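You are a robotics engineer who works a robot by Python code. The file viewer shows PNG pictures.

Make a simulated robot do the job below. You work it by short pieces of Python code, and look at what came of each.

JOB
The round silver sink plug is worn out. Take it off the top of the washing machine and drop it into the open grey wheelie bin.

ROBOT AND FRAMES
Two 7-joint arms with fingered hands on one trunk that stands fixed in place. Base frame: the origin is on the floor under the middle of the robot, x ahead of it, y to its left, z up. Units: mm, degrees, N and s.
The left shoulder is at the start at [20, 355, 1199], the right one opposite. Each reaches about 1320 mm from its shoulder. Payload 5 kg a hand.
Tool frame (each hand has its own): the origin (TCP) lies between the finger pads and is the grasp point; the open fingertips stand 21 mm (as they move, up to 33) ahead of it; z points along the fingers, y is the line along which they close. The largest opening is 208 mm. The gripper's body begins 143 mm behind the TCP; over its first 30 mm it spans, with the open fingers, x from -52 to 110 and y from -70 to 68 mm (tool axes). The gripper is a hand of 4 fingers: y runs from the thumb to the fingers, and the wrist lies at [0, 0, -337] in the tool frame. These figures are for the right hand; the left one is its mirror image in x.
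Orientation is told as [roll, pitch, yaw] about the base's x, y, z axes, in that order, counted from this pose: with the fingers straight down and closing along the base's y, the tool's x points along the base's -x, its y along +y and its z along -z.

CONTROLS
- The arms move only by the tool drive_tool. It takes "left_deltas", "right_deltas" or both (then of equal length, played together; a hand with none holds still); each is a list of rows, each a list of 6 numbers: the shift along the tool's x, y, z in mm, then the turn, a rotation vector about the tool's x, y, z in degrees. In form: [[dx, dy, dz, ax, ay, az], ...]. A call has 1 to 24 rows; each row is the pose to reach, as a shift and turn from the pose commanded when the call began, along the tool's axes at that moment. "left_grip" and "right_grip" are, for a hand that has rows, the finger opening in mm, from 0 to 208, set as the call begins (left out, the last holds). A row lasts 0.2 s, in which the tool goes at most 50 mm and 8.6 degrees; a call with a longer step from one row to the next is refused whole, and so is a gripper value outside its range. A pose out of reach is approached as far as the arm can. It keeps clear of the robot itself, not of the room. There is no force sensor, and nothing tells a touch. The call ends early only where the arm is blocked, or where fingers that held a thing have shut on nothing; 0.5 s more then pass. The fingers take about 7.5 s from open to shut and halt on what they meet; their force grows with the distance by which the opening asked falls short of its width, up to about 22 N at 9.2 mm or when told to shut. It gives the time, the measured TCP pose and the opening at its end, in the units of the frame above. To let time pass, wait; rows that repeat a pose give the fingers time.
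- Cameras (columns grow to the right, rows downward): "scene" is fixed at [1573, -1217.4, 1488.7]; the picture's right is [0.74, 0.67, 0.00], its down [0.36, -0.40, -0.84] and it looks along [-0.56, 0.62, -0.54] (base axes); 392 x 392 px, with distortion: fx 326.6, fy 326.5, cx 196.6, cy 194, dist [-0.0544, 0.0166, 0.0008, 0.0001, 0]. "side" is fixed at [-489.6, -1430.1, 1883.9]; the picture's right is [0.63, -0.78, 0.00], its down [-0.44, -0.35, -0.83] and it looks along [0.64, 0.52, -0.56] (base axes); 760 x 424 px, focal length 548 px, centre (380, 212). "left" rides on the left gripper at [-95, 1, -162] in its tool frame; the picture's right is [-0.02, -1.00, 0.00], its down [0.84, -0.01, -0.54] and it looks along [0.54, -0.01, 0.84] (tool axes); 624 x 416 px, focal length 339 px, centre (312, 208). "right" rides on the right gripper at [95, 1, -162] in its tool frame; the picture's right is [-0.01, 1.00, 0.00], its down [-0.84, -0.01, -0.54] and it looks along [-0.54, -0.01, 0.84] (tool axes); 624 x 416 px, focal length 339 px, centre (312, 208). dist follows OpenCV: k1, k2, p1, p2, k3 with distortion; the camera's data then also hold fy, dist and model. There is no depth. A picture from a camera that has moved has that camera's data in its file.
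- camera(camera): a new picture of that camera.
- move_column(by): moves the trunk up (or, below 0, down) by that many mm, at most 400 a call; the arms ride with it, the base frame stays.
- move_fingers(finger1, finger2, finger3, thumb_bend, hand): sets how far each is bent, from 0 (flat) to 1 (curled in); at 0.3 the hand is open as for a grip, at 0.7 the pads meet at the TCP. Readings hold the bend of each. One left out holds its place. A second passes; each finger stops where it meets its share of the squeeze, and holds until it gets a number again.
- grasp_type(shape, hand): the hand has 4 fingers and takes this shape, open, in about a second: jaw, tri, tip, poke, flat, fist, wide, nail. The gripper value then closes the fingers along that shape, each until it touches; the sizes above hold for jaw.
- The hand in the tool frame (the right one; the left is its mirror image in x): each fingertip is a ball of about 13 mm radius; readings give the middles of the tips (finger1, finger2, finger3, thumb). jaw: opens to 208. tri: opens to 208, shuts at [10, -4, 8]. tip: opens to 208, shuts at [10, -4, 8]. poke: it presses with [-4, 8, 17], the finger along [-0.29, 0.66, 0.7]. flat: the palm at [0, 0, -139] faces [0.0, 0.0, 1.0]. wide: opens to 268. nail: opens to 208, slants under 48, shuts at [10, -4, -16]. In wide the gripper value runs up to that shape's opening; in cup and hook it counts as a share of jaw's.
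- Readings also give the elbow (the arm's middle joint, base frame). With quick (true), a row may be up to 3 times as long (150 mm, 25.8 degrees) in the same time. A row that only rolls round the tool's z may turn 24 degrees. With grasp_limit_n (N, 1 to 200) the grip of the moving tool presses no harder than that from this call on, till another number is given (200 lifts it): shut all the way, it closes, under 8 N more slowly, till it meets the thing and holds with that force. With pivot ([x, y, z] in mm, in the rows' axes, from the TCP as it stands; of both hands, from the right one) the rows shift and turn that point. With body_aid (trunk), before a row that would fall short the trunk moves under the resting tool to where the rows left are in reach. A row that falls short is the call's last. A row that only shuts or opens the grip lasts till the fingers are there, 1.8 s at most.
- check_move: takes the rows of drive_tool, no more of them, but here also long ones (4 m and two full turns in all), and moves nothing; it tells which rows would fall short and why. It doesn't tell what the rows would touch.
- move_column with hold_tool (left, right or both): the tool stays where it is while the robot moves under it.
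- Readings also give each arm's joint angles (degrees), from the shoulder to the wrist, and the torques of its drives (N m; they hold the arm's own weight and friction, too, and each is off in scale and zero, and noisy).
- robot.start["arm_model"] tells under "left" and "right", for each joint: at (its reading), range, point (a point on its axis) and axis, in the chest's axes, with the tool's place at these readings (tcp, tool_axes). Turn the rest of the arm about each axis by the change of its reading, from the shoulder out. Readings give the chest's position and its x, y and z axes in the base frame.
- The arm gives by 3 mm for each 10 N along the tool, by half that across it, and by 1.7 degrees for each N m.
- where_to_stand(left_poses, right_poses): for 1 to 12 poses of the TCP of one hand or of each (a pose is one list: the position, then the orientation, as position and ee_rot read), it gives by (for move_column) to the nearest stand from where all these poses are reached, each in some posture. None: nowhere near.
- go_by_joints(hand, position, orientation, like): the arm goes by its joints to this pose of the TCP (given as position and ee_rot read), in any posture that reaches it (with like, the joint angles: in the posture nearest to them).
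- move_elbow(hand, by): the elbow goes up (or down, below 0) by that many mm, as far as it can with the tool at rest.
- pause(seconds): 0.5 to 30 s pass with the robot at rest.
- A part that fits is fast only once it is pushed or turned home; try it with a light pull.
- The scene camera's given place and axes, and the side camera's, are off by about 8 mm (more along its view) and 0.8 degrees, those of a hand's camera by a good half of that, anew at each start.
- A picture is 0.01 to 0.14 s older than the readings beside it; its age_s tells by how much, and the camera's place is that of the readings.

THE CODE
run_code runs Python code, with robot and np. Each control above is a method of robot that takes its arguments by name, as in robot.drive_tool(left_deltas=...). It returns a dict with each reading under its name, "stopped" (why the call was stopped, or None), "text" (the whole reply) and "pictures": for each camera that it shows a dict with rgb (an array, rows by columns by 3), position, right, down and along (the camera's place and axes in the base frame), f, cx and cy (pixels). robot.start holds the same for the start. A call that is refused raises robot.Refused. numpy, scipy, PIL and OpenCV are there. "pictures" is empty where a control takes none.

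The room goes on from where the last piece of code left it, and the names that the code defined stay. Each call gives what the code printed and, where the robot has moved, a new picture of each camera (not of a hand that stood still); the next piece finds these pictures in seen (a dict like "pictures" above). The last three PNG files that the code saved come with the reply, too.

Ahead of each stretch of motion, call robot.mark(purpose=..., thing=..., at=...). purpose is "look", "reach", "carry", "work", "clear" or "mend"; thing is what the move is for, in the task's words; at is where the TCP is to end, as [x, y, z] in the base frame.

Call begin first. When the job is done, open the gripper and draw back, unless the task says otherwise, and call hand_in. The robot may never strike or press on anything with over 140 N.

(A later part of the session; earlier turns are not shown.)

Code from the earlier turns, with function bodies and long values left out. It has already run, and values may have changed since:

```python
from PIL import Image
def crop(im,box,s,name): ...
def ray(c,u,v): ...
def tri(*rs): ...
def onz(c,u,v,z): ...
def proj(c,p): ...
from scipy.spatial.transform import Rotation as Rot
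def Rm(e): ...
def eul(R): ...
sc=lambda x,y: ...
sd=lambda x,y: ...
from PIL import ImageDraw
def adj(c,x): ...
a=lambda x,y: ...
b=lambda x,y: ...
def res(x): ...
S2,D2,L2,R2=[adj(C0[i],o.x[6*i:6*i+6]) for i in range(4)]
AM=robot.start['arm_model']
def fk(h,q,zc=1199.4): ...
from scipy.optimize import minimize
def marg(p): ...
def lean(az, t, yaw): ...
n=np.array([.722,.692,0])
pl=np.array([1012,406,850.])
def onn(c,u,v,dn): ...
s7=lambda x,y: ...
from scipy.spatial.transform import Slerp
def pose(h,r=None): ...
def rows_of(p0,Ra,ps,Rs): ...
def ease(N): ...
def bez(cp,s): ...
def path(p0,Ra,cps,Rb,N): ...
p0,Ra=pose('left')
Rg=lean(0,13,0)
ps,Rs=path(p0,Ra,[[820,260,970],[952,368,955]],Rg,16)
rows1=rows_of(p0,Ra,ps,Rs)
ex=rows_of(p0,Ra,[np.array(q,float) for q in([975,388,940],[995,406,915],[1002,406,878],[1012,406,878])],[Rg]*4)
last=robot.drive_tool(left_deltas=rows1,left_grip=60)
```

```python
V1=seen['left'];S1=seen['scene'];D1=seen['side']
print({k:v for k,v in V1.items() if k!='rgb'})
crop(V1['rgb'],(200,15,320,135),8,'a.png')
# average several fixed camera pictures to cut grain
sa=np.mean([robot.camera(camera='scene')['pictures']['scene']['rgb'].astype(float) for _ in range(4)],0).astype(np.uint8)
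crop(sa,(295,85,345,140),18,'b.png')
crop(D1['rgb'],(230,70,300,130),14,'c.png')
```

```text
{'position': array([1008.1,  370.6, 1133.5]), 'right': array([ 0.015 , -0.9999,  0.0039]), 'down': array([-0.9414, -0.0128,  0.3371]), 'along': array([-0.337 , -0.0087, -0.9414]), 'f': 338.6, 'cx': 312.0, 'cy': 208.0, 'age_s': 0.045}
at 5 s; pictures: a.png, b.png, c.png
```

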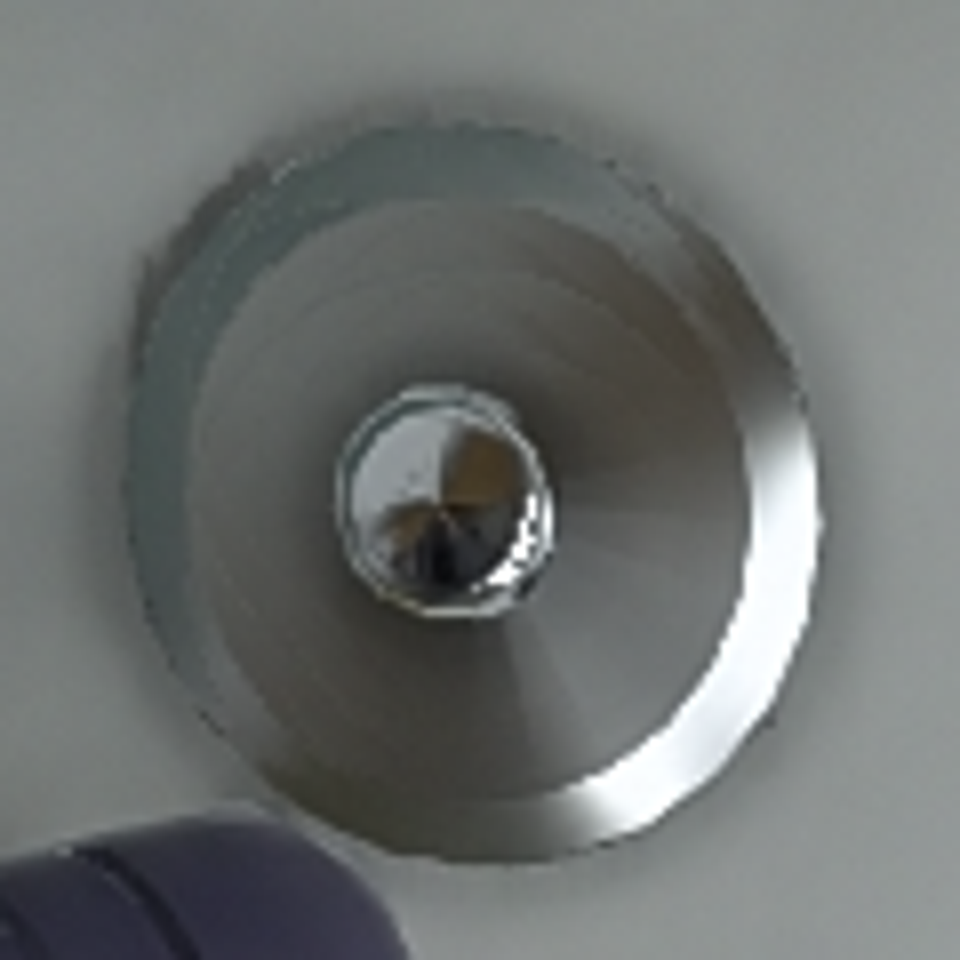

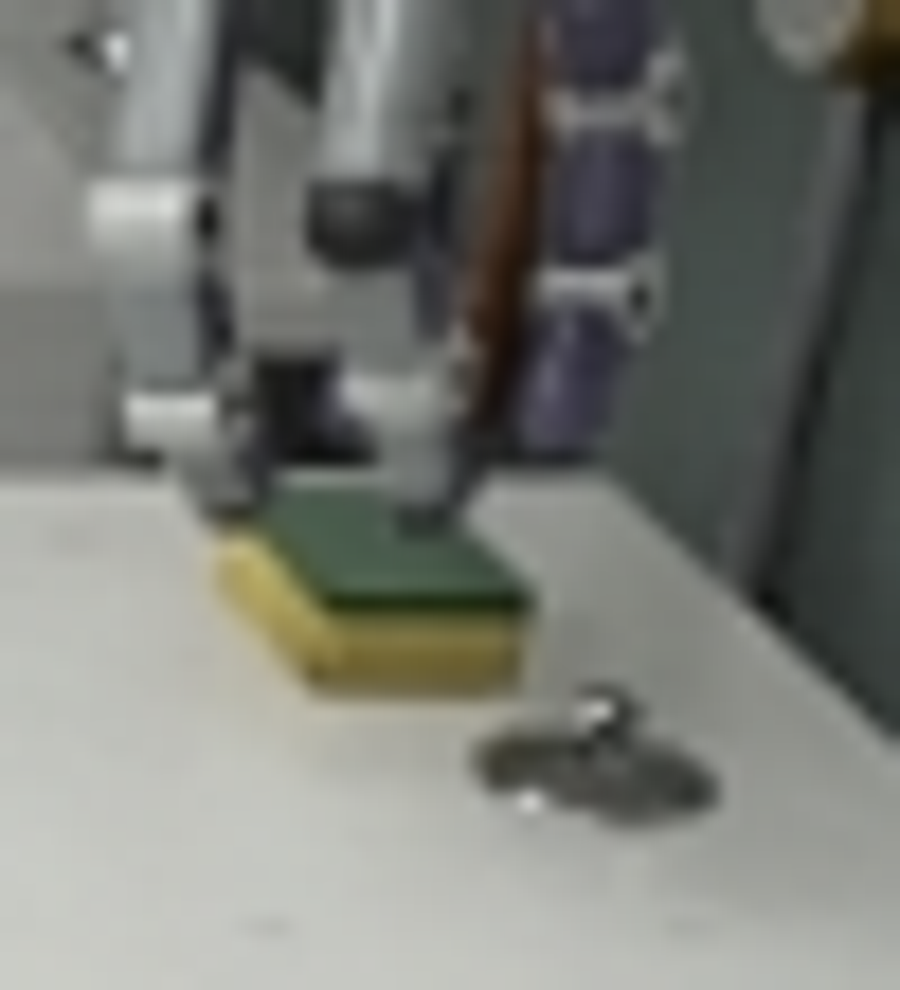

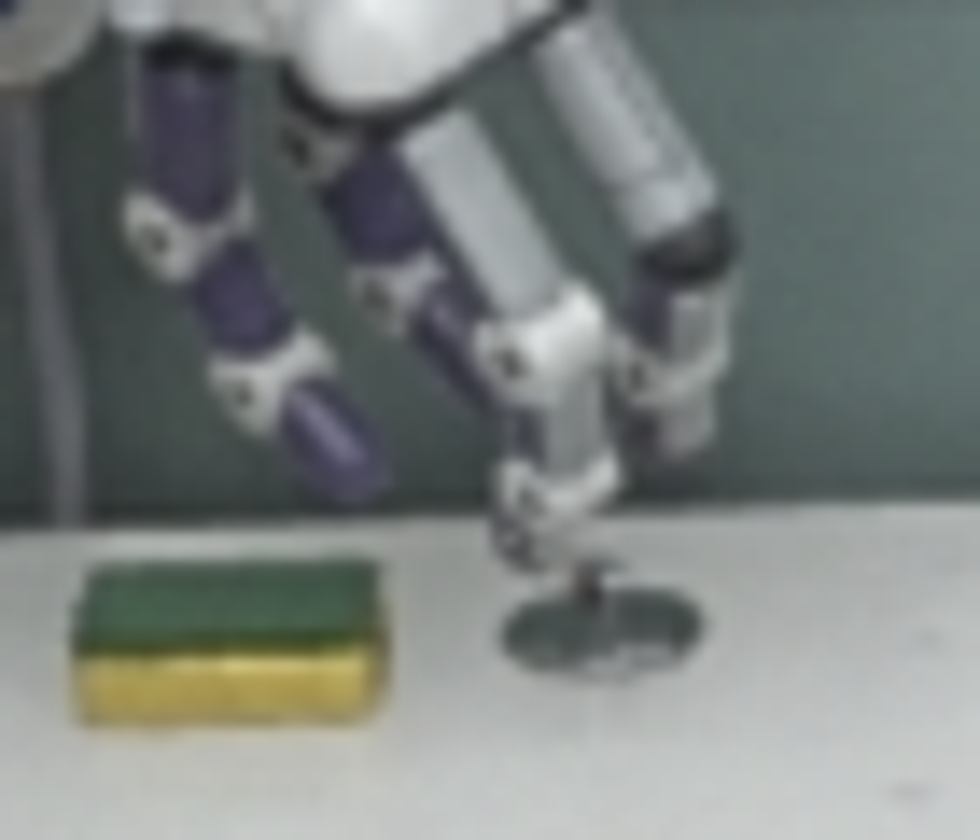

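```python
k1=(200+445/8,15+501/8)
print('knob',tri(ray(V1,*k1),ray(S2,285+523/12,95+353/12),ray(D2,220+632/12,90+255/12)))
def circ(ps):
    ps=np.array(ps)[:,:2];A=np.c_[2*ps,np.ones(len(ps))];x=np.linalg.lstsq(A,(ps**2).sum(1),rcond=None)[0]
    r=np.sqrt(x[2]+x[0]**2+x[1]**2);return x[:2].round(1),round(r,1),(np.linalg.norm(ps-x[:2],axis=1)-r).round(1)
rim=[(440,122),(127,460),(822,520),(505,864),(650,190),(200,715),(750,755),(240,180)]
for z in (848,852,856):print(z,circ([onz(V1,200+x/8,15+y/8,z) for x,y in rim]))
kn=[(440,383),(334,495),(556,510),(450,620)]
for z in (870,875,880):print(z,circ([onz(V1,200+x/8,15+y/8,z) for x,y in kn]))
print('sponge corner',onz(V1,246,197,881),onz(V1,252,192,850))
p,R=pose('left')
box=(170,100,450,280);s=4
I=Image.fromarray(V1['rgb']).crop(box);I=I.resize((I.width*s,I.height*s),Image.BICUBIC);dr=ImageDraw.Draw(I)
def sil(c,q,r):
    d=q-c['position'];Ld=np.linalg.norm(d);d/=Ld;u=np.cross(d,[1,0,0]);u/=np.linalg.norm(u);w=np.cross(d,u)
    rr=r*np.sqrt(1-(r/Ld)**2);cc=q-d*r*r/Ld
    return np.array([proj(c,cc+rr*(np.cos(t)*u+np.sin(t)*w)) for t in np.linspace(0,2*np.pi,40)])
for t in last['left_fingertips']:
    dr.line([tuple((x-box[:2])*s) for x in sil(V1,p+R@np.array(t),13)],fill='red')
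I.save('a.png')
```

```text
knob (array([1012.9,  408.6,  873.1]), [1.7, 2.0, 1.3])
848 (array([1013.4,  411.2]), np.float64(34.5), array([-0.3, -0.5, -0.2, -0.5, -0.7, -0.1,  1. ,  1.2]))
852 (array([1013.3,  410.6]), np.float64(34.0), array([-0.3, -0.6, -0.2, -0.5, -0.7, -0. ,  1. ,  1.3]))
856 (array([1013.3,  410.1]), np.float64(33.5), array([-0.3, -0.6, -0.2, -0.5, -0.7, -0. ,  0.9,  1.2]))
870 (array([1013.5,  410.6]), np.float64(10.0), array([ 0., -0., -0.,  0.]))
875 (array([1013.5,  409.9]), np.float64(9.9), array([-0.,  0.,  0., -0.]))
880 (array([1013.4,  409.1]), np.float64(9.7), array([-0.,  0.,  0., -0.]))
sponge corner [926.1 420.  881. ] [920.8 420.6 850. ]
at 5 s; pictures: a.png
```

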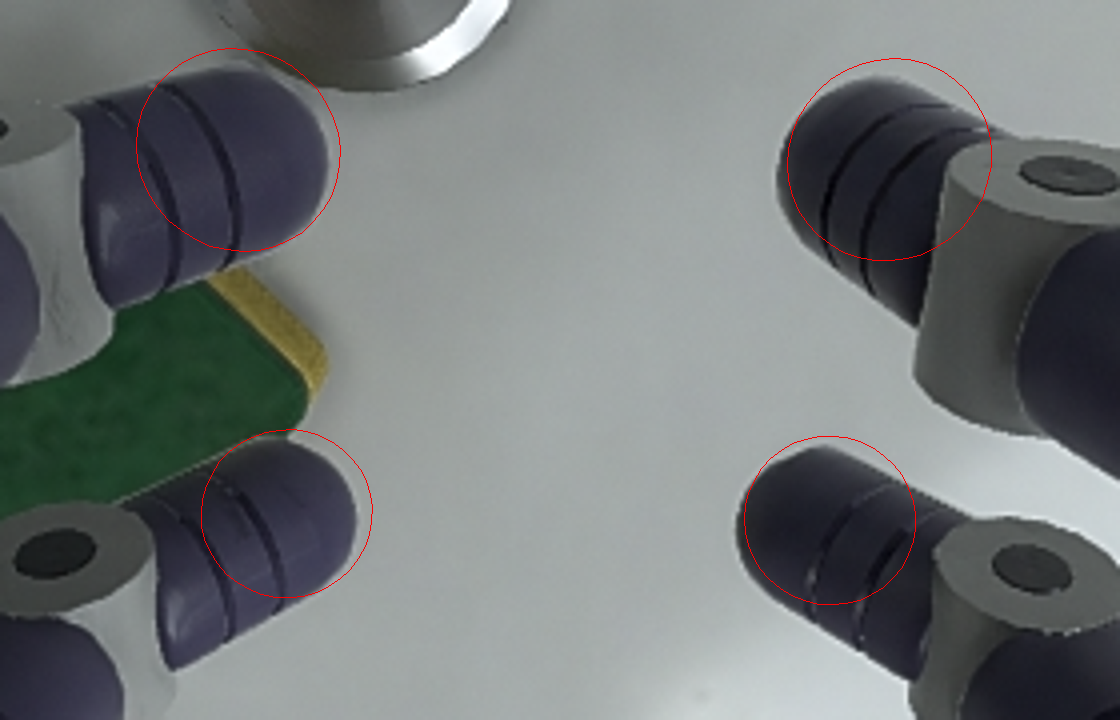

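```python
Rg=lean(0,18,0);off=np.array([29.3,0,8.3])
knob=np.array([1015,408,872.])
tg=knob-Rg@off;pre=tg+[-2,0,36]
p0,Ra=pose('left')
ps,Rs=path(p0,Ra,[pre+[-14,-4,26],pre],Rg,8)
rows=rows_of(p0,Ra,ps,Rs)
ck=robot.check_move(left_deltas=rows+rows_of(p0,Ra,[tg+[3,0,-3]],[Rg]))['text'];print(tg,pre,ck)
if ck.startswith('every'):
    robot.mark(purpose='reach',thing='round silver sink plug',at=[float(x) for x in tg.round()])
    last=robot.drive_tool(left_deltas=rows,left_grip=42);print(last['text'][:520]);r2=last
```

```text
[1040.30111487  408.          888.94796702] [1038.30111487  408.          924.94796702] every row is in reach
left fingertips at the last pose, as now bent (base frame): [[1075.0, 448.0, 887.0], [1019.0, 448.0, 869.0], [1019.0, 364.0, 870.0], [1074.0, 363.0, 888.0]]
time_s: 6.5
left_position: [1039.0, 406.4, 925.1]
left_ee_rot: [-0.2, -17.9, 0.3]
left_width: 41.5
left_shape: tip
left_bend: [0.62, 0.62, 0.62, 0.62]
left_fingertips: [[-29.1, 32.9, 8.8], [29.5, 33.0, 9.6], [29.1, -33.4, 8.0], [-29.1, -34.1, 8.1]]
left_joint angles: [93.1, 27.5, -90.3, 50.8, -95.7, 76.1, -65.9]
left_joint torques: [83.22, 2.21, 20.19, -2.59, -0.44, -1.23, -0.02]
left_elbow: [489.3, 556.5, 1224.5]
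right_position: [651.2, -399.1, 1049.5]
right_ee_rot: [0.0, -0.1, -10.8]
right_width: 208.0
right_shap
at 7 s; pictures: scene, left, side
```

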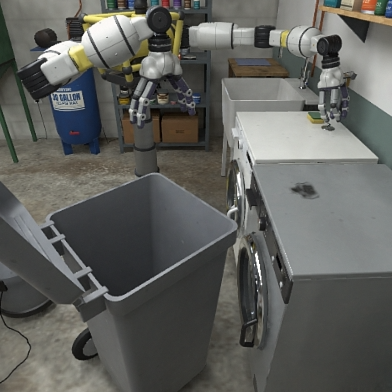

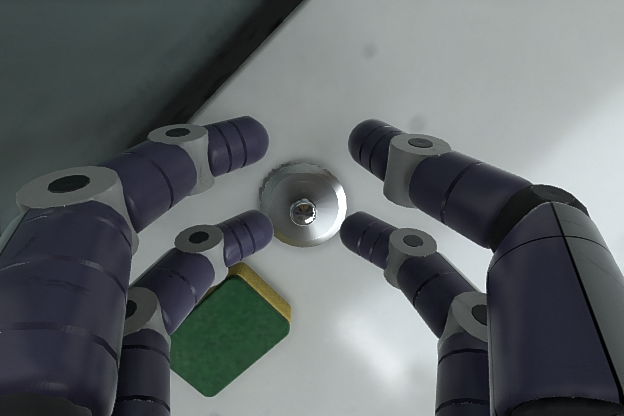

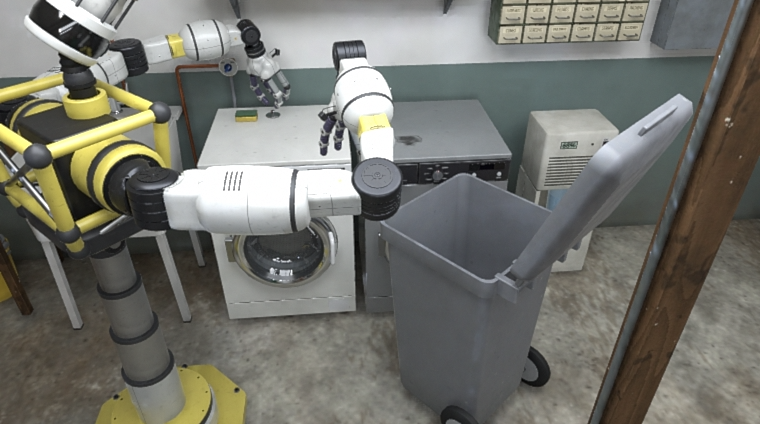

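```python
V2=seen['left'];p,R=pose('left')
box=(230,105,390,265);s=7
I=Image.fromarray(V2['rgb']).crop(box);I=I.resize((I.width*s,I.height*s),Image.BICUBIC);dr=ImageDraw.Draw(I)
for t in last['left_fingertips']:
    dr.line([tuple((x-box[:2])*s) for x in sil(V2,p+R@np.array(t),12.5)],fill='red');print((p+R@np.array(t)).round(1))
I.save('a.png')
for c,im,box,s,nm in((S2,seen['scene']['rgb'],(305,95,355,140),18,'b.png'),(D2,seen['side']['rgb'],(245,80,300,125),18,'c.png')):
    I=Image.fromarray(im).crop(box);I=I.resize((I.width*s,I.height*s),Image.BICUBIC);dr=ImageDraw.Draw(I)
    for t in last['left_fingertips']:
        dr.line([tuple((x-box[:2])*s) for x in sil(c,p+R@np.array(t),12.5)],fill='red')
    dr.line([tuple((x-box[:2])*s) for x in sil(c,np.array([1015,408,874.]),10)],fill='yellow')
    I.save(nm)
```

```text
[1069.3  439.4  925.6]
[1013.7  439.2  906.8]
[1013.9  372.8  908.7]
[1069.3  372.4  926.4]
at 7 s; pictures: a.png, b.png, c.png
```

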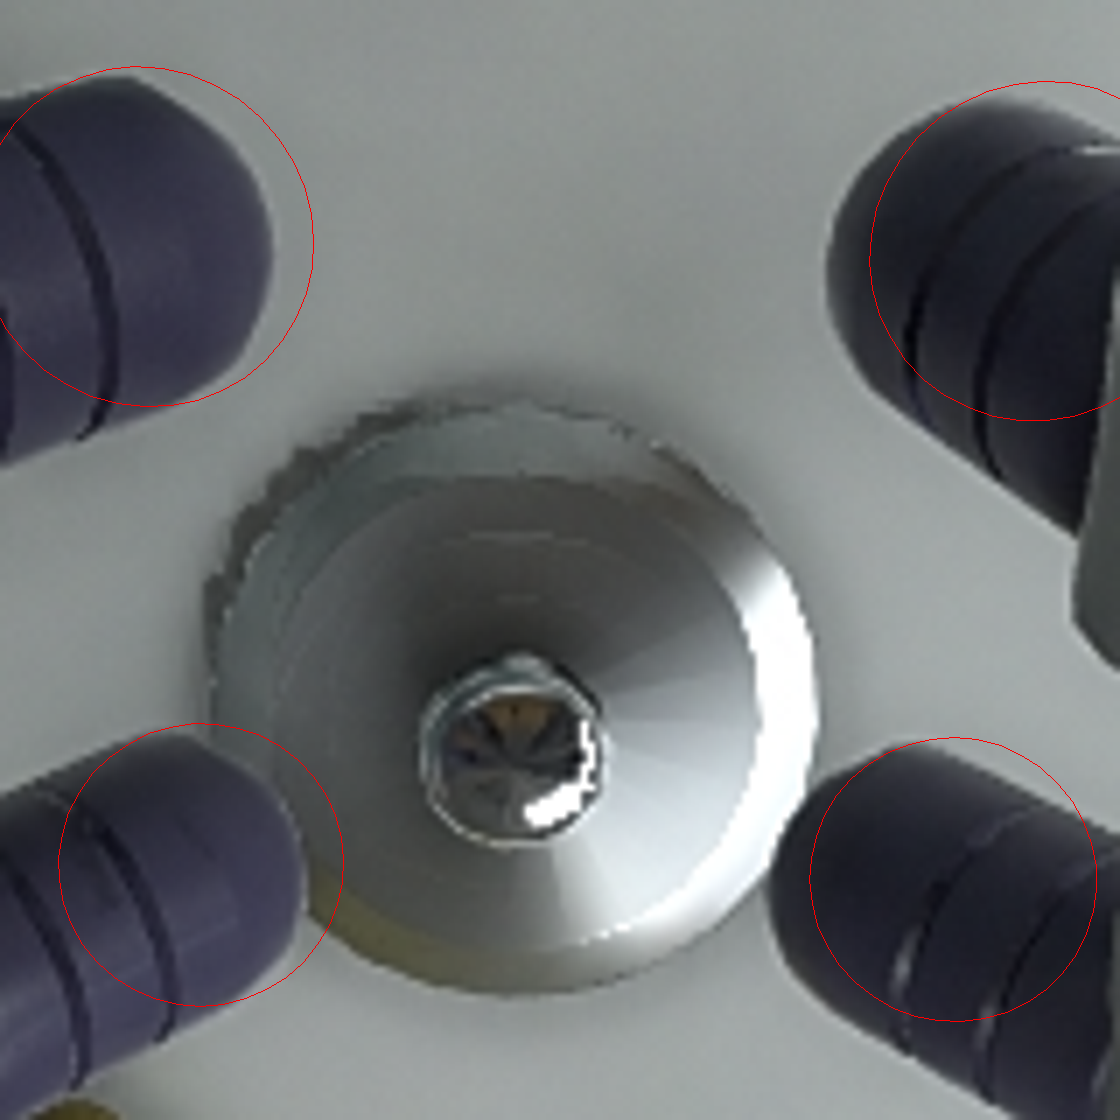

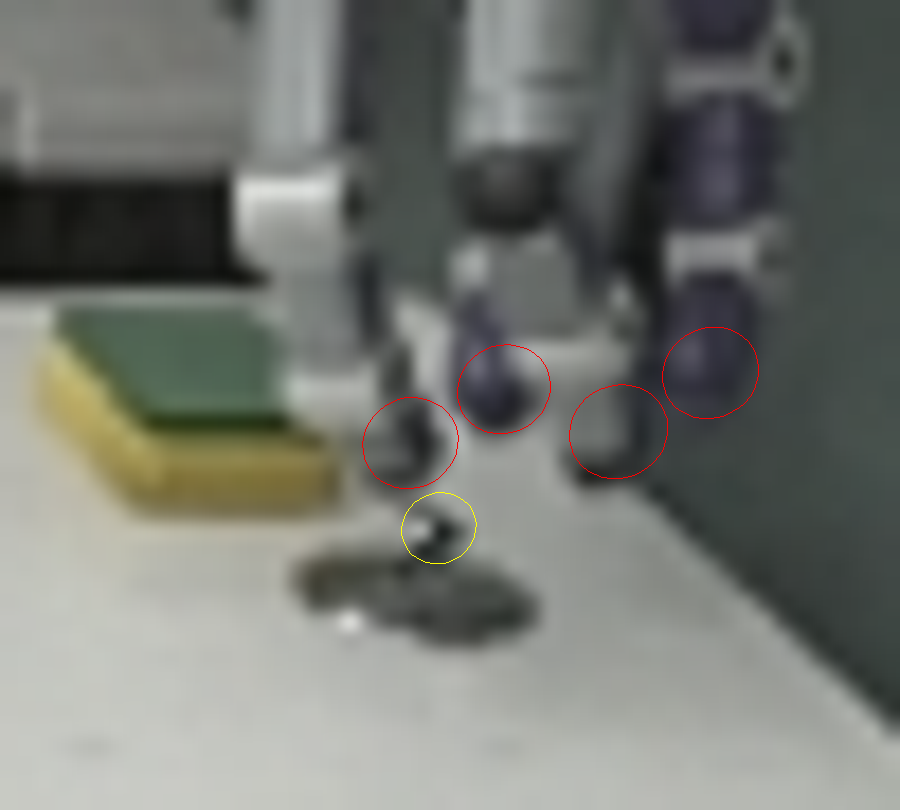

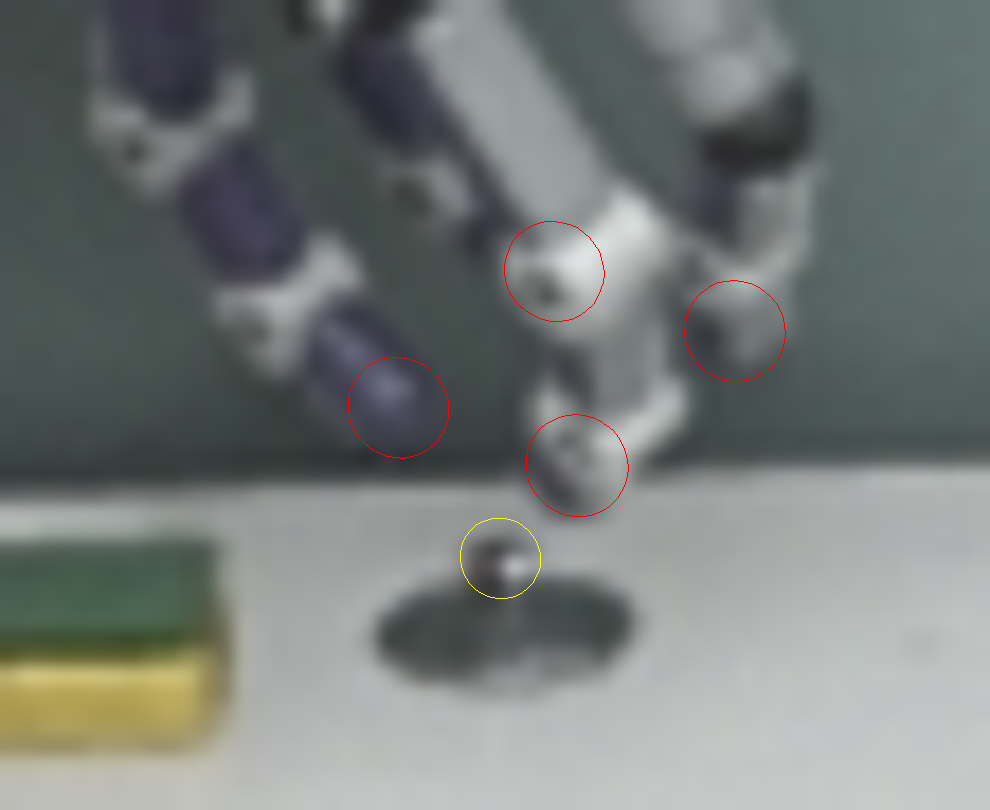

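```python
k2=(230+514/7,105+757/7)
print('raw',tri(ray(V1,*k1),ray(V2,*k2)))
o1=np.array([3.2,-2.2]);o2=np.array([5.7,-1.6])
print('corr',tri(ray(V1,*(k1+o1)),ray(V2,*(k2+o2))))
rim2=[(520,402),(208,700),(820,700),(515,995),(735,490),(730,910),(310,915),(290,490)]
for z in (844,848,852,856):
    print(z,circ([onz(V1,*(np.array([200+x/8,15+y/8])+o1),z) for x,y in rim])[:2],circ([onz(V2,*(np.array([230+x/7,105+y/7])+o2),z) for x,y in rim2])[:2])
print('spot',tri(ray(V1,*(np.array([462.5,110])+o1)),ray(V2,*(np.array([369,51])+o2))))
for z in (868,872,876):print(onz(V2,*(k2+o2),z),onz(V1,*(k1+o1),z))
```

```text
raw (array([1013.5,  411.6,  867.7]), [0.7, 0.7])
corr (array([1015.3,  408.1,  870.7]), [0.0, 0.0])
844 (array([1015.2,  409.2]), np.float64(34.9)) (array([1014.,  408.]), np.float64(35.1))
848 (array([1015.1,  408.6]), np.float64(34.4)) (array([1015.,  408.]), np.float64(34.5))
852 (array([1015. ,  408.1]), np.float64(33.9)) (array([1016.,  408.]), np.float64(34.0))
856 (array([1014.8,  407.5]), np.float64(33.4)) (array([1017.,  408.]), np.float64(33.5))
spot (array([1026.2,  458.1, 1349.5]), [10.4, 10.4])
[1014.5  408.1  868. ] [1015.3  408.5  868. ]
[1015.6  408.1  872. ] [1015.2  407.9  872. ]
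[1016.7  408.1  876. ] [1015.1  407.4  876. ]
at 7 s; pictures: none, as the robot has not moved
```

```python
p0,Ra=pose('left')
d=np.array([1.5,2.0,-37.0])
ps,Rs=path(p0,Ra,[p0+d],Ra,5)
robot.mark(purpose='reach',thing='round silver sink plug',at=[float(x) for x in (p0+d).round()])
last=robot.drive_tool(left_deltas=rows_of(p0,Ra,ps,Rs),left_grip=34);print(last['text'][:420]);r3=last
print(last['pictures'].keys())
if 'left' in last['pictures']: crop(last['pictures']['left']['rgb'],(220,110,400,290),5,'a.png')
if not last['stopped']:
    last=robot.drive_tool(left_deltas=[[0,0,0,0,0,0]],left_grip=0);print(last['text'][:520]);r4=last
    crop(last['pictures']['left']['rgb'],(220,110,400,290),5,'b.png')
```

```text
time_s: 7.9
left_position: [1041.3, 407.4, 891.2]
left_ee_rot: [-0.1, -18.0, 0.1]
left_width: 34.6
left_shape: tip
left_bend: [0.64, 0.64, 0.64, 0.63]
left_fingertips: [[-29.3, 29.1, 7.5], [29.3, 29.5, 7.8], [29.1, -29.1, 8.0], [-29.3, -29.3, 8.4]]
left_joint angles: [91.0, 27.4, -90.6, 50.3, -96.4, 73.9, -66.0]
left_joint torques: [77.7, 2.64, 18.48, -3.21, 0.02, -0.68, -0.15]
left_elbow: [489.6, 558.8, 1206.8]
righ
dict_keys([])
time_s: 9.7
left_position: [1041.1, 409.1, 891.5]
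left_ee_rot: [0.2, -18.0, 0.0]
left_width: 2.1
left_shape: tip
left_bend: [0.7, 0.67, 0.66, 0.7]
left_fingertips: [[-29.4, 10.2, 9.0], [28.9, 19.2, 9.2], [28.7, -23.6, 7.1], [-28.6, -11.3, 8.8]]
left_joint angles: [91.1, 27.4, -90.7, 50.5, -96.5, 74.0, -66.1]
left_joint torques: [77.14, 0.41, 18.91, -1.21, 0.81, -1.18, -0.02]
left_elbow: [488.3, 555.4, 1207.6]
right_position: [650.8, -399.1, 1049.7]
right_ee_rot: [0.0, -0.1, -10.8]
right_width: 208.0
right_shape: ja
Traceback (most recent call last):
  File "code15", line 11, in <module>
    crop(last['pictures']['left']['rgb'],(220,110,400,290),5,'b.png')
         ~~~~~~~~~~~~~~~~^^^^^^^^
KeyError: 'left'
at 10 s; pictures: scene, left, side
```

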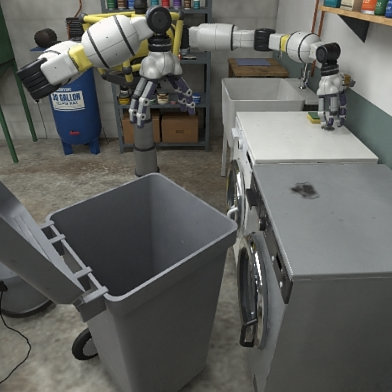

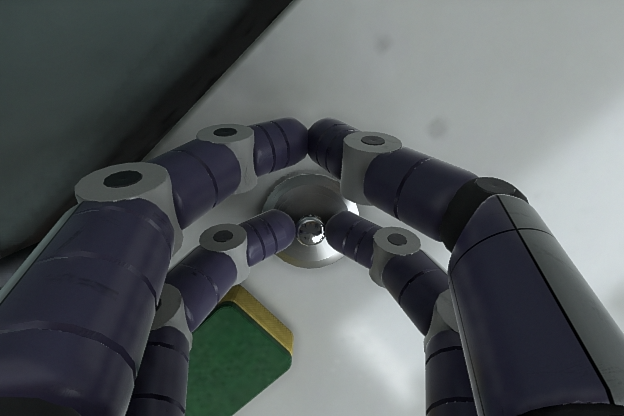

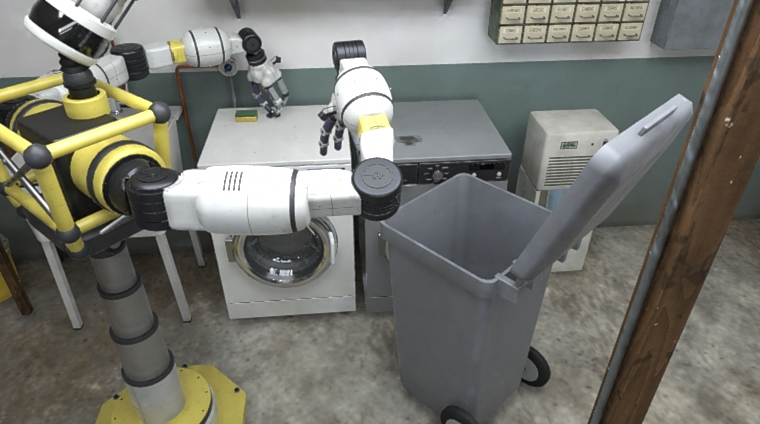

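```python
V3=seen['left'];crop(V3['rgb'],(250,165,375,280),8,'a.png')
crop(seen['scene']['rgb'],(305,95,355,140),18,'b.png');crop(seen['side']['rgb'],(245,80,300,125),18,'c.png')
p,R=pose('left');print([(p+R@np.array(t)).round(1) for t in last['left_fingertips']])
for q in ([72,-20,-90,51,0,-5,-90],[70,-20,-90,51,0,-5,-90],[74,-20,-90,50,-90,10,0],[74,-21,-90,49,-90,12,0],[76,-21,-90,49,-90,18,0]):
    a_,b_,c_=fk('left',q);print(q,a_.round(),np.round(marg(a_)),b_.T.round(2).tolist(),c_[3].round(),c_[5].round())
print(fk('left',last['left_joint angles'])[:2])
```

```text
[array([1071.8,  419.3,  892.1]), array([1016.4,  428.3,  873.9]), array([1016. ,  385.5,  875.8]), array([1071. ,  397.8,  891.9])]
[72, -20, -90, 51, 0, -5, -90] [ 773. -595.  955.] [101.  95.] [[-0.87, -0.41, 0.28], [-0.31, 0.0, -0.95], [0.39, -0.91, -0.13]] [ 463.  146. 1055.] [ 642. -287.  997.]
[70, -20, -90, 51, 0, -5, -90] [ 764. -595.  929.] [93. 96.] [[-0.86, -0.41, 0.31], [-0.34, 0.0, -0.94], [0.38, -0.91, -0.14]] [ 458.  146. 1040.] [ 635. -287.  976.]
[74, -20, -90, 50, -90, 10, 0] [ 749. -595.  929.] [78. 98.] [[-0.9, -0.34, 0.26], [-0.33, 0.16, -0.93], [0.28, -0.93, -0.26]] [ 468.  146. 1071.] [ 656. -283. 1017.]
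[74, -21, -90, 49, -90, 12, 0] [ 742. -601.  919.] [ 71. 105.] [[-0.9, -0.34, 0.26], [-0.34, 0.2, -0.92], [0.26, -0.92, -0.29]] [ 465.  138. 1072.] [ 653. -291. 1018.]
[76, -21, -90, 49, -90, 18, 0] [ 740. -593.  913.] [68. 97.] [[-0.91, -0.34, 0.23], [-0.33, 0.29, -0.9], [0.24, -0.89, -0.38]] [ 469.  138. 1088.] [ 659. -291. 1040.]
(array([1041.02466866,  407.30496636,  891.75152426]), array([[-0.95098093,  0.00294399,  0.30911764],
       [ 0.00390423,  0.99997261,  0.00240287],
       [-0.30917174,  0.00357227, -0.95102098]]))
at 10 s; pictures: a.png, b.png, c.png
```

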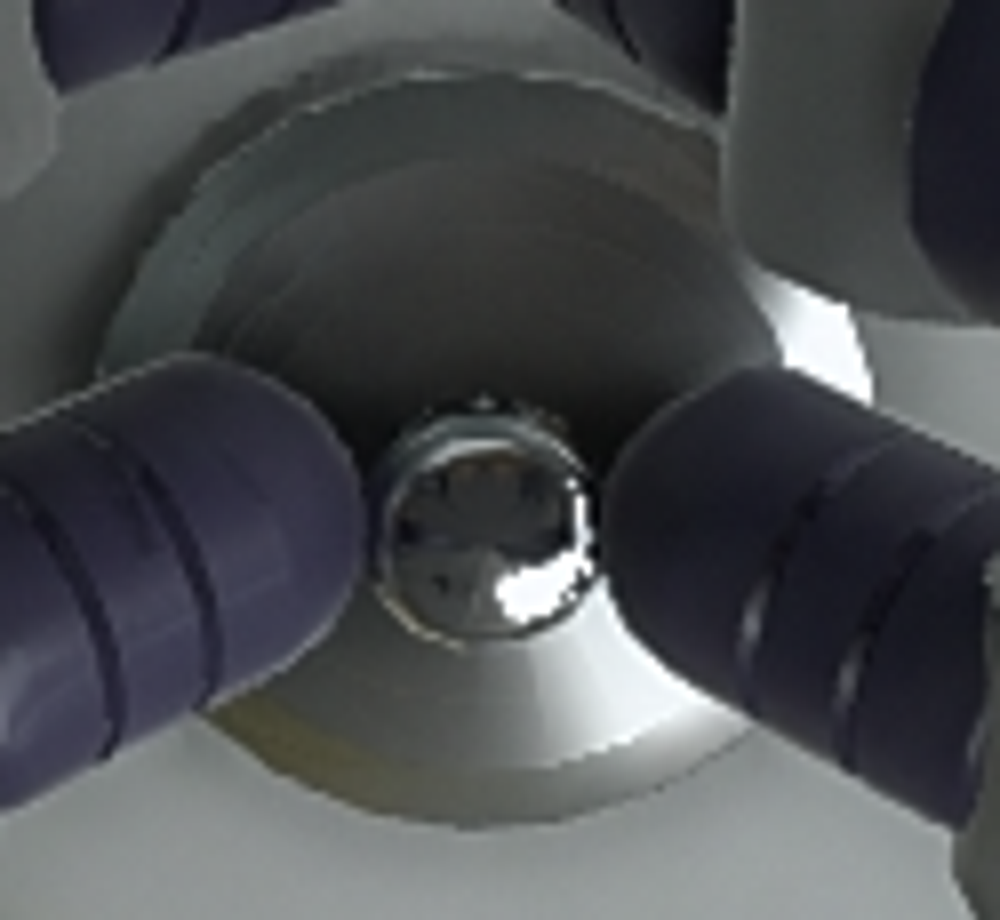

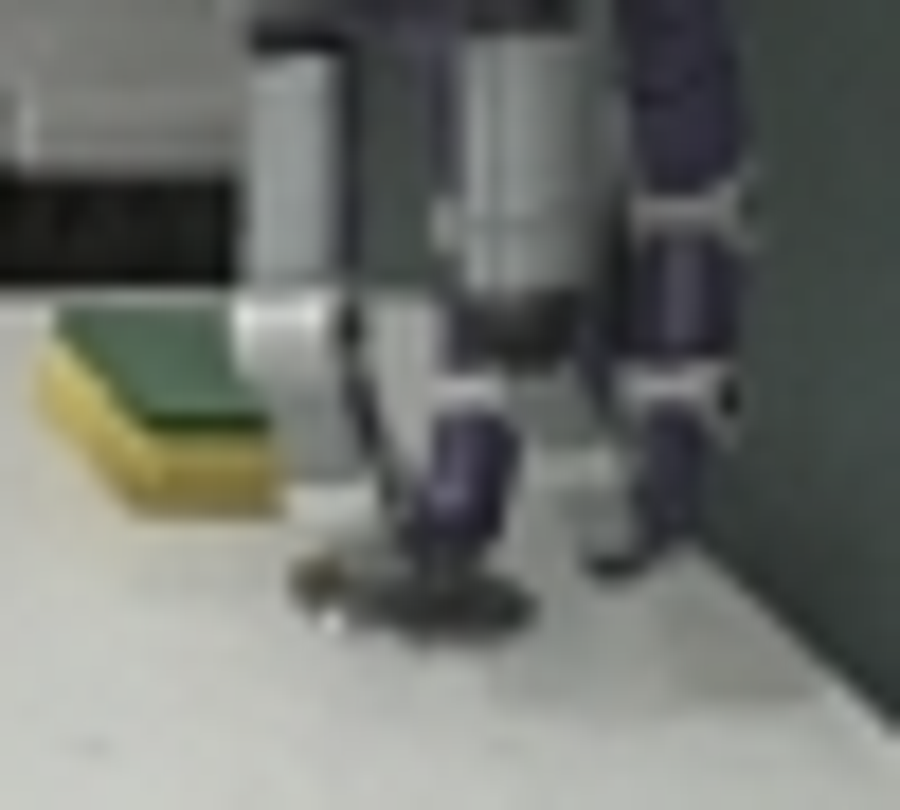

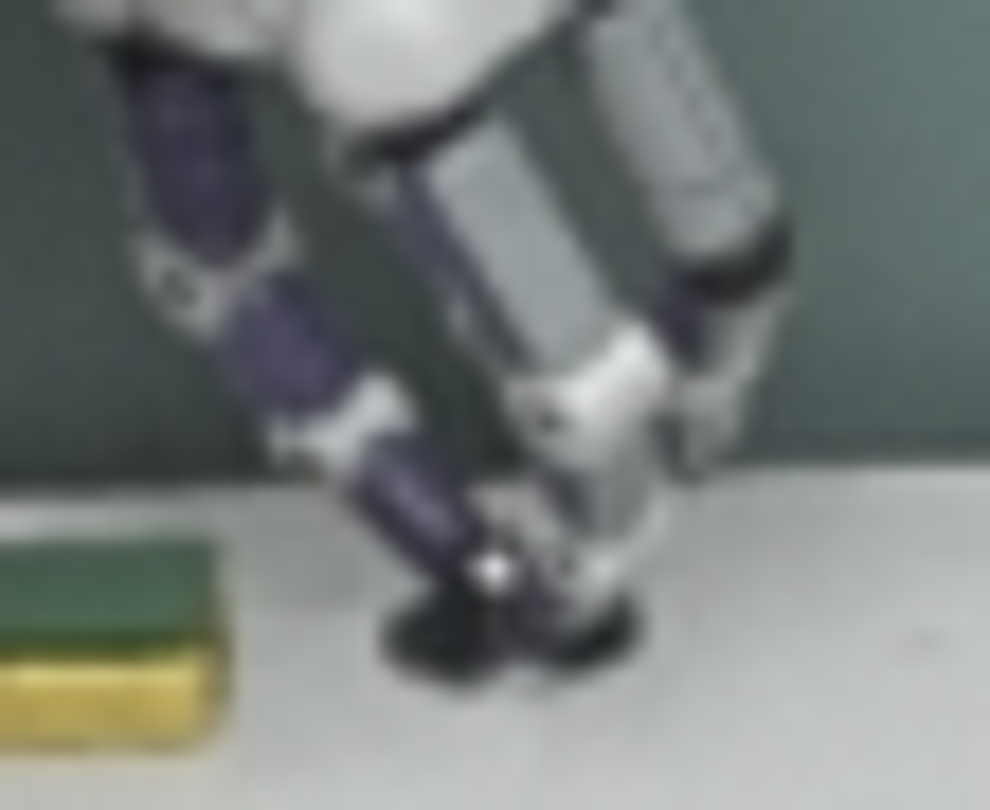

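```python
offp=np.array([29,0,22.])
bd=[(a_+3,b_-3) for a_,b_ in AM['left']['range']];bd[4]=(-130,-70);bd[5]=(9,60)
def pinch(x):
    p,R,_=fk('left',x);return p+R@offp
r=minimize(lambda x:-x[7],np.array([74,-19,-90,50,-110,10,-90,0.]),bounds=bd+[(None,None)],constraints=[{'type':'ineq','fun':lambda x:np.array(marg(pinch(x)))-x[7]},{'type':'eq','fun':lambda x:[pinch(x)[2]-925,100*fk('left',x)[1][2,1]]}],method='SLSQP',options={'maxiter':300})
pe,Re,js=fk('left',r.x);Re=Rot.from_matrix(Re).as_matrix();print(r.x.round(1),pe.round(),Re.T.round(2),eul(Re).round(1),pinch(r.x).round())
p0,Ra=pose('left')
sl=Slerp([0,1],Rot.from_matrix([Ra,Re]));Rmid=sl(.25).as_matrix();pm=np.array([1020,150,965.])
lift=[p0+[0,0,z] for z in (5,13,22)]
s_=np.arange(1,13)/12;s_=.45*s_+.55*(3*s_**2-2*s_**3)
psA=lift+[bez([lift[-1],lift[-1]+[-3,0,52],[1030,290,965],pm],x) for x in s_]
RsA=[Ra]*3+[sl(.25*x**1.6).as_matrix() for x in s_]
rowsA=rows_of(p0,Ra,psA,RsA)
q0,Qa=pose('right');qe=np.array([430,-590,1040.]);Qe=Rm([0,0,-15])
qs,Qs=path(q0,Qa,[qe],Qe,15);rowsR=rows_of(q0,Qa,qs,Qs)
print(np.round(psA))
psB,RsB=path(pm,Rmid,[[985,-250,965],pe],Re,9)
print(robot.check_move(left_deltas=rowsA+rows_of(p0,Ra,psB,RsB),right_deltas=rowsR+[rowsR[-1]]*9)['text'])
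```

```text
[  70.   -20.   -83.5   51.4 -130.     9.   -72.7  108.1] [ 772. -593.  957.] [[-0.07  0.16 -0.98]
 [ 0.93  0.37 -0.  ]
 [ 0.37 -0.91 -0.18]] [ -0.  -79.9 -68. ] [ 778. -609.  925.]
[[1041.  409.  896.]
 [1041.  409.  904.]
 [1041.  409.  914.]
 [1041.  408.  921.]
 [1040.  404.  930.]
 [1039.  396.  939.]
 [1037.  381.  947.]
 [1035.  360.  954.]
 [1033.  332.  959.]
 [1031.  300.  962.]
 [1028.  265.  964.]
 [1026.  230.  965.]
 [1023.  198.  965.]
 [1021.  170.  965.]
 [1020.  150.  965.]]
every row is in reach
left fingertips at the last pose, as now bent (base frame): [[786.0, -602.0, 984.0], [790.0, -590.0, 927.0], [750.0, -605.0, 927.0], [766.0, -611.0, 984.0]]
right fingertips at the last pose, as now bent (base frame): [[433.0, -471.0, 1030.0], [489.0, -486.0, 1030.0], [429.0, -710.0, 1030.0], [372.0, -696.0, 1031.0]]
at 10 s; pictures: scene, side
```

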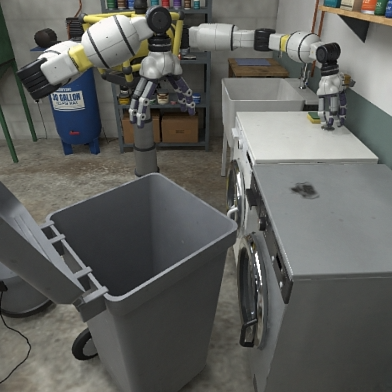

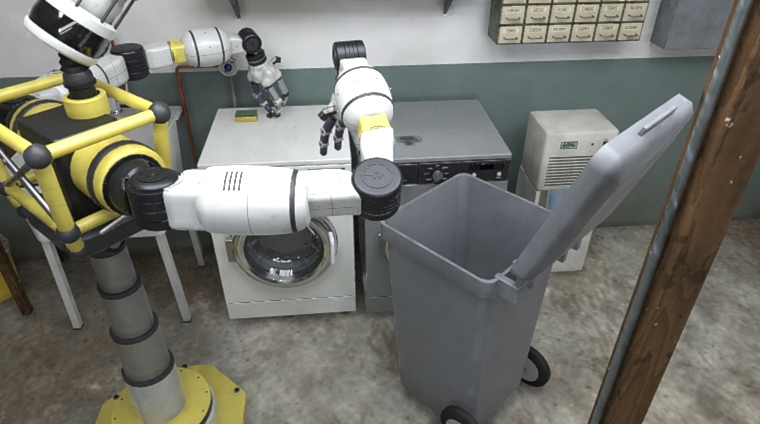

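```python
robot.mark(purpose='carry',thing='round silver sink plug',at=[float(x) for x in pe.round()])
last=robot.drive_tool(left_deltas=rowsA,right_deltas=rowsR);print(last['stopped'],last['text'])
```

```text
None time_s: 13.3
left_position: [1021.2, 150.2, 962.4]
left_ee_rot: [-8.3, -32.4, -11.6]
left_width: 5.7
left_shape: tip
left_bend: [0.71, 0.68, 0.66, 0.7]
left_fingertips: [[-29.0, 10.6, 8.3], [28.9, 19.2, 9.2], [28.7, -23.6, 7.1], [-28.8, -11.8, 8.2]]
left_joint angles: [91.7, 25.2, -87.5, 70.1, -100.7, 61.8, -56.7]
left_joint torques: [79.21, 1.94, 27.03, -2.49, -0.51, -2.42, -0.1]
left_elbow: [496.1, 537.1, 1215.1]
right_position: [430.7, -590.0, 1039.5]
right_ee_rot: [-0.1, 0.0, -15.1]
right_width: 208.0
right_shape: jaw
right_bend: [0.3, 0.3, 0.3, 0.3]
right_fingertips: [[29.9, 116.5, 9.4], [-29.2, 116.1, 9.0], [-29.1, -116.0, 9.1], [28.7, -116.8, 7.7]]
right_joint angles: [100.1, 87.1, -76.5, 127.0, -74.9, 108.4, 147.6]
right_joint torques: [25.51, -8.36, 23.54, -3.83, 0.3, 0.13, -0.18]
right_elbow: [83.0, -863.0, 1217.7]
left joints allow a turn about the tool's z of: [110.0, -230.0]
right joints allow a turn about the tool's z of: [20.0, -320.0]
trunk travel left (down, up): [-577.0, 44.0]
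chest position: [-0.1, -0.8, 1200.4]
chest axes: [[1.0, 0.0001, -0.0009], [-0.0001, 1.0, 0.0], [0.0009, 0.0, 1.0]]
at 13 s; pictures: scene, right, left, side
```

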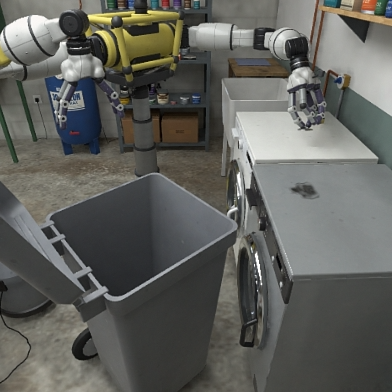

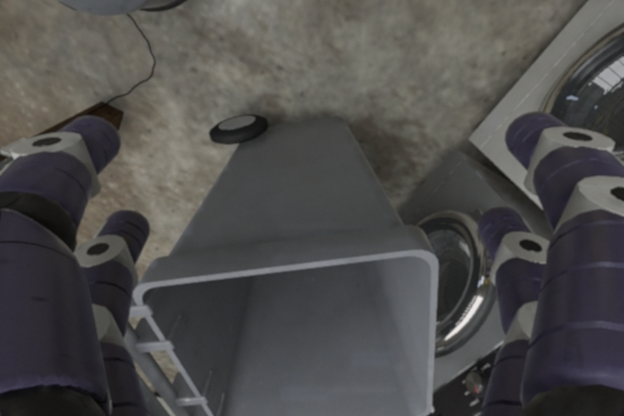

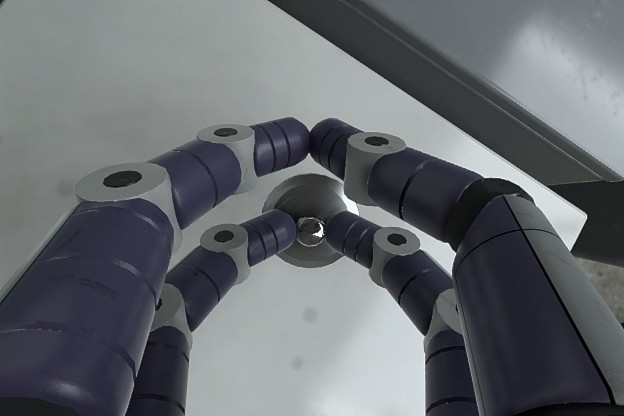

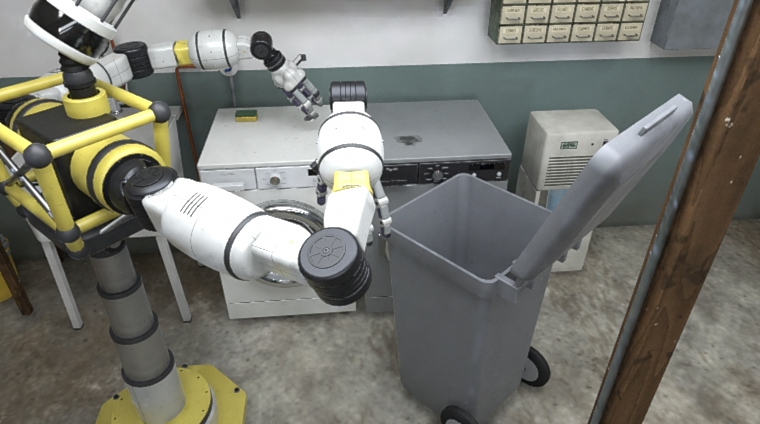

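```python
print([onz(seen['right'],*q,835) for q in((150,288),(300,270),(410,257),(431,275),(429,400))])
p0,Ra=pose('left')
psB,RsB=path(p0,Ra,[[985,-250,965],pe],Re,24)
print(np.linalg.norm(np.diff([p0]+psB,axis=0),axis=1).round())
rowsB=rows_of(p0,Ra,psB,RsB)
ck=robot.check_move(left_deltas=rowsB)['text'];print(ck)
if ck.startswith('every'):
    robot.mark(purpose='carry',thing='round silver sink plug',at=[float(x) for x in pe.round()])
    last=robot.drive_tool(left_deltas=rowsB);print(last['stopped'],last['text'])
```

```text
[array([ 635.6, -905. ,  835. ]), array([ 662.6, -675.9,  835. ]), array([ 681.4, -519.2,  835. ]), array([ 724.5, -493.9,  835. ]), array([1069.6, -529.6,  835. ])]
[11. 17. 22. 27. 31. 35. 37. 40. 42. 43. 44. 45. 45. 44. 43. 42. 40. 38.
 35. 31. 27. 22. 17. 11.]
every row is in reach
left fingertips at the last pose, as now bent (base frame): [[783.0, -601.0, 987.0], [787.0, -590.0, 929.0], [747.0, -605.0, 929.0], [762.0, -610.0, 986.0]]
None time_s: 19.7
left_position: [768.2, -593.2, 959.0]
left_ee_rot: [1.3, -79.8, -69.4]
left_width: 5.8
left_shape: tip
left_bend: [0.71, 0.68, 0.66, 0.7]
left_fingertips: [[-29.0, 10.6, 8.3], [28.9, 19.2, 9.2], [28.7, -23.6, 7.1], [-28.8, -11.8, 8.2]]
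left_joint angles: [64.8, -20.8, -74.6, 52.2, -127.1, 13.6, -86.7]
left_joint torques: [64.83, -18.33, 20.45, 16.55, 0.09, -4.33, 0.15]
left_elbow: [440.9, 142.6, 1010.4]
right_position: [430.7, -590.2, 1039.6]
right_ee_rot: [-0.1, 0.0, -15.0]
right_width: 208.0
right_shape: jaw
right_bend: [0.3, 0.3, 0.3, 0.3]
right_fingertips: [[29.9, 116.5, 9.4], [-29.2, 116.1, 9.0], [-29.1, -116.0, 9.1], [28.7, -116.8, 7.7]]
right_joint angles: [100.2, 87.0, -76.4, 126.9, -74.9, 108.5, 147.6]
right_joint torques: [25.24, -9.43, 23.49, -3.98, 0.15, -0.13, -0.28]
right_elbow: [77.6, -864.2, 1217.4]
left joints allow a turn about the tool's z of: [0.0, -10.0]
trunk travel left (down, up): [-577.0, 44.0]
chest position: [0.5, -1.0, 1199.4]
chest axes: [[1.0, 0.0, -0.0008], [0.0, 1.0, 0.0001], [0.0008, -0.0001, 1.0]]
at 20 s; pictures: scene, left, side
```

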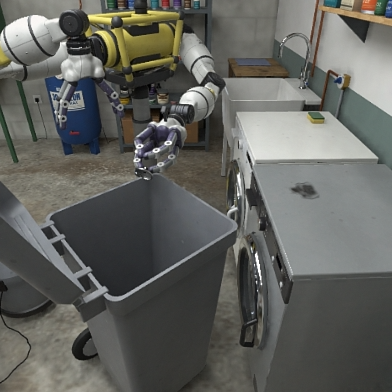

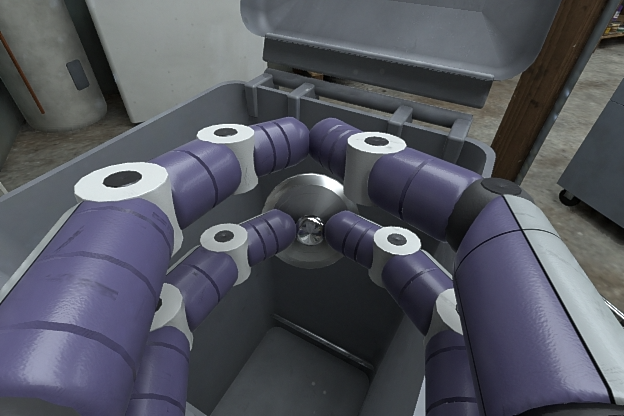

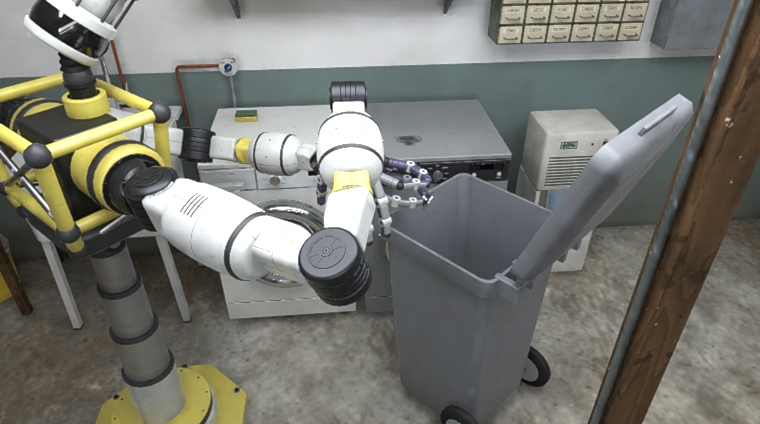

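```python
p0,Ra=pose('left');print((p0+Ra@offp).round(),np.round(marg(p0+Ra@offp)))
before={k:seen[k]['rgb'] for k in seen}
before['right']=robot.camera(camera='right')['pictures']['right']['rgb'];Image.fromarray(before['right']).save('a.png')
robot.mark(purpose='clear',thing='round silver sink plug',at=[float(x) for x in p0.round()])
last=robot.drive_tool(left_deltas=[[0,0,0,0,0,0]],left_grip=70);print(last['stopped'],last['text'][:400])
Image.fromarray(robot.camera(camera='right')['pictures']['right']['rgb']).save('b.png')
```

```text
[ 774. -608.  927.] [105. 108.]
None time_s: 20.8
left_position: [768.3, -592.8, 959.4]
left_ee_rot: [1.2, -79.9, -69.1]
left_width: 70.4
left_shape: tip
left_bend: [0.56, 0.57, 0.57, 0.56]
left_fingertips: [[-28.8, 49.4, 8.5], [28.9, 47.2, 8.3], [29.4, -47.1, 8.4], [-28.6, -48.7, 9.6]]
left_joint angles: [64.8, -20.8, -74.6, 52.3, -127.0, 13.6, -86.7]
left_joint torques: [63.96, -17.6, 19.03, 14.94, 0.19, -4.44, -0.09]
left_elbow: [
at 21 s; pictures: scene, left, side, a.png, b.png
```

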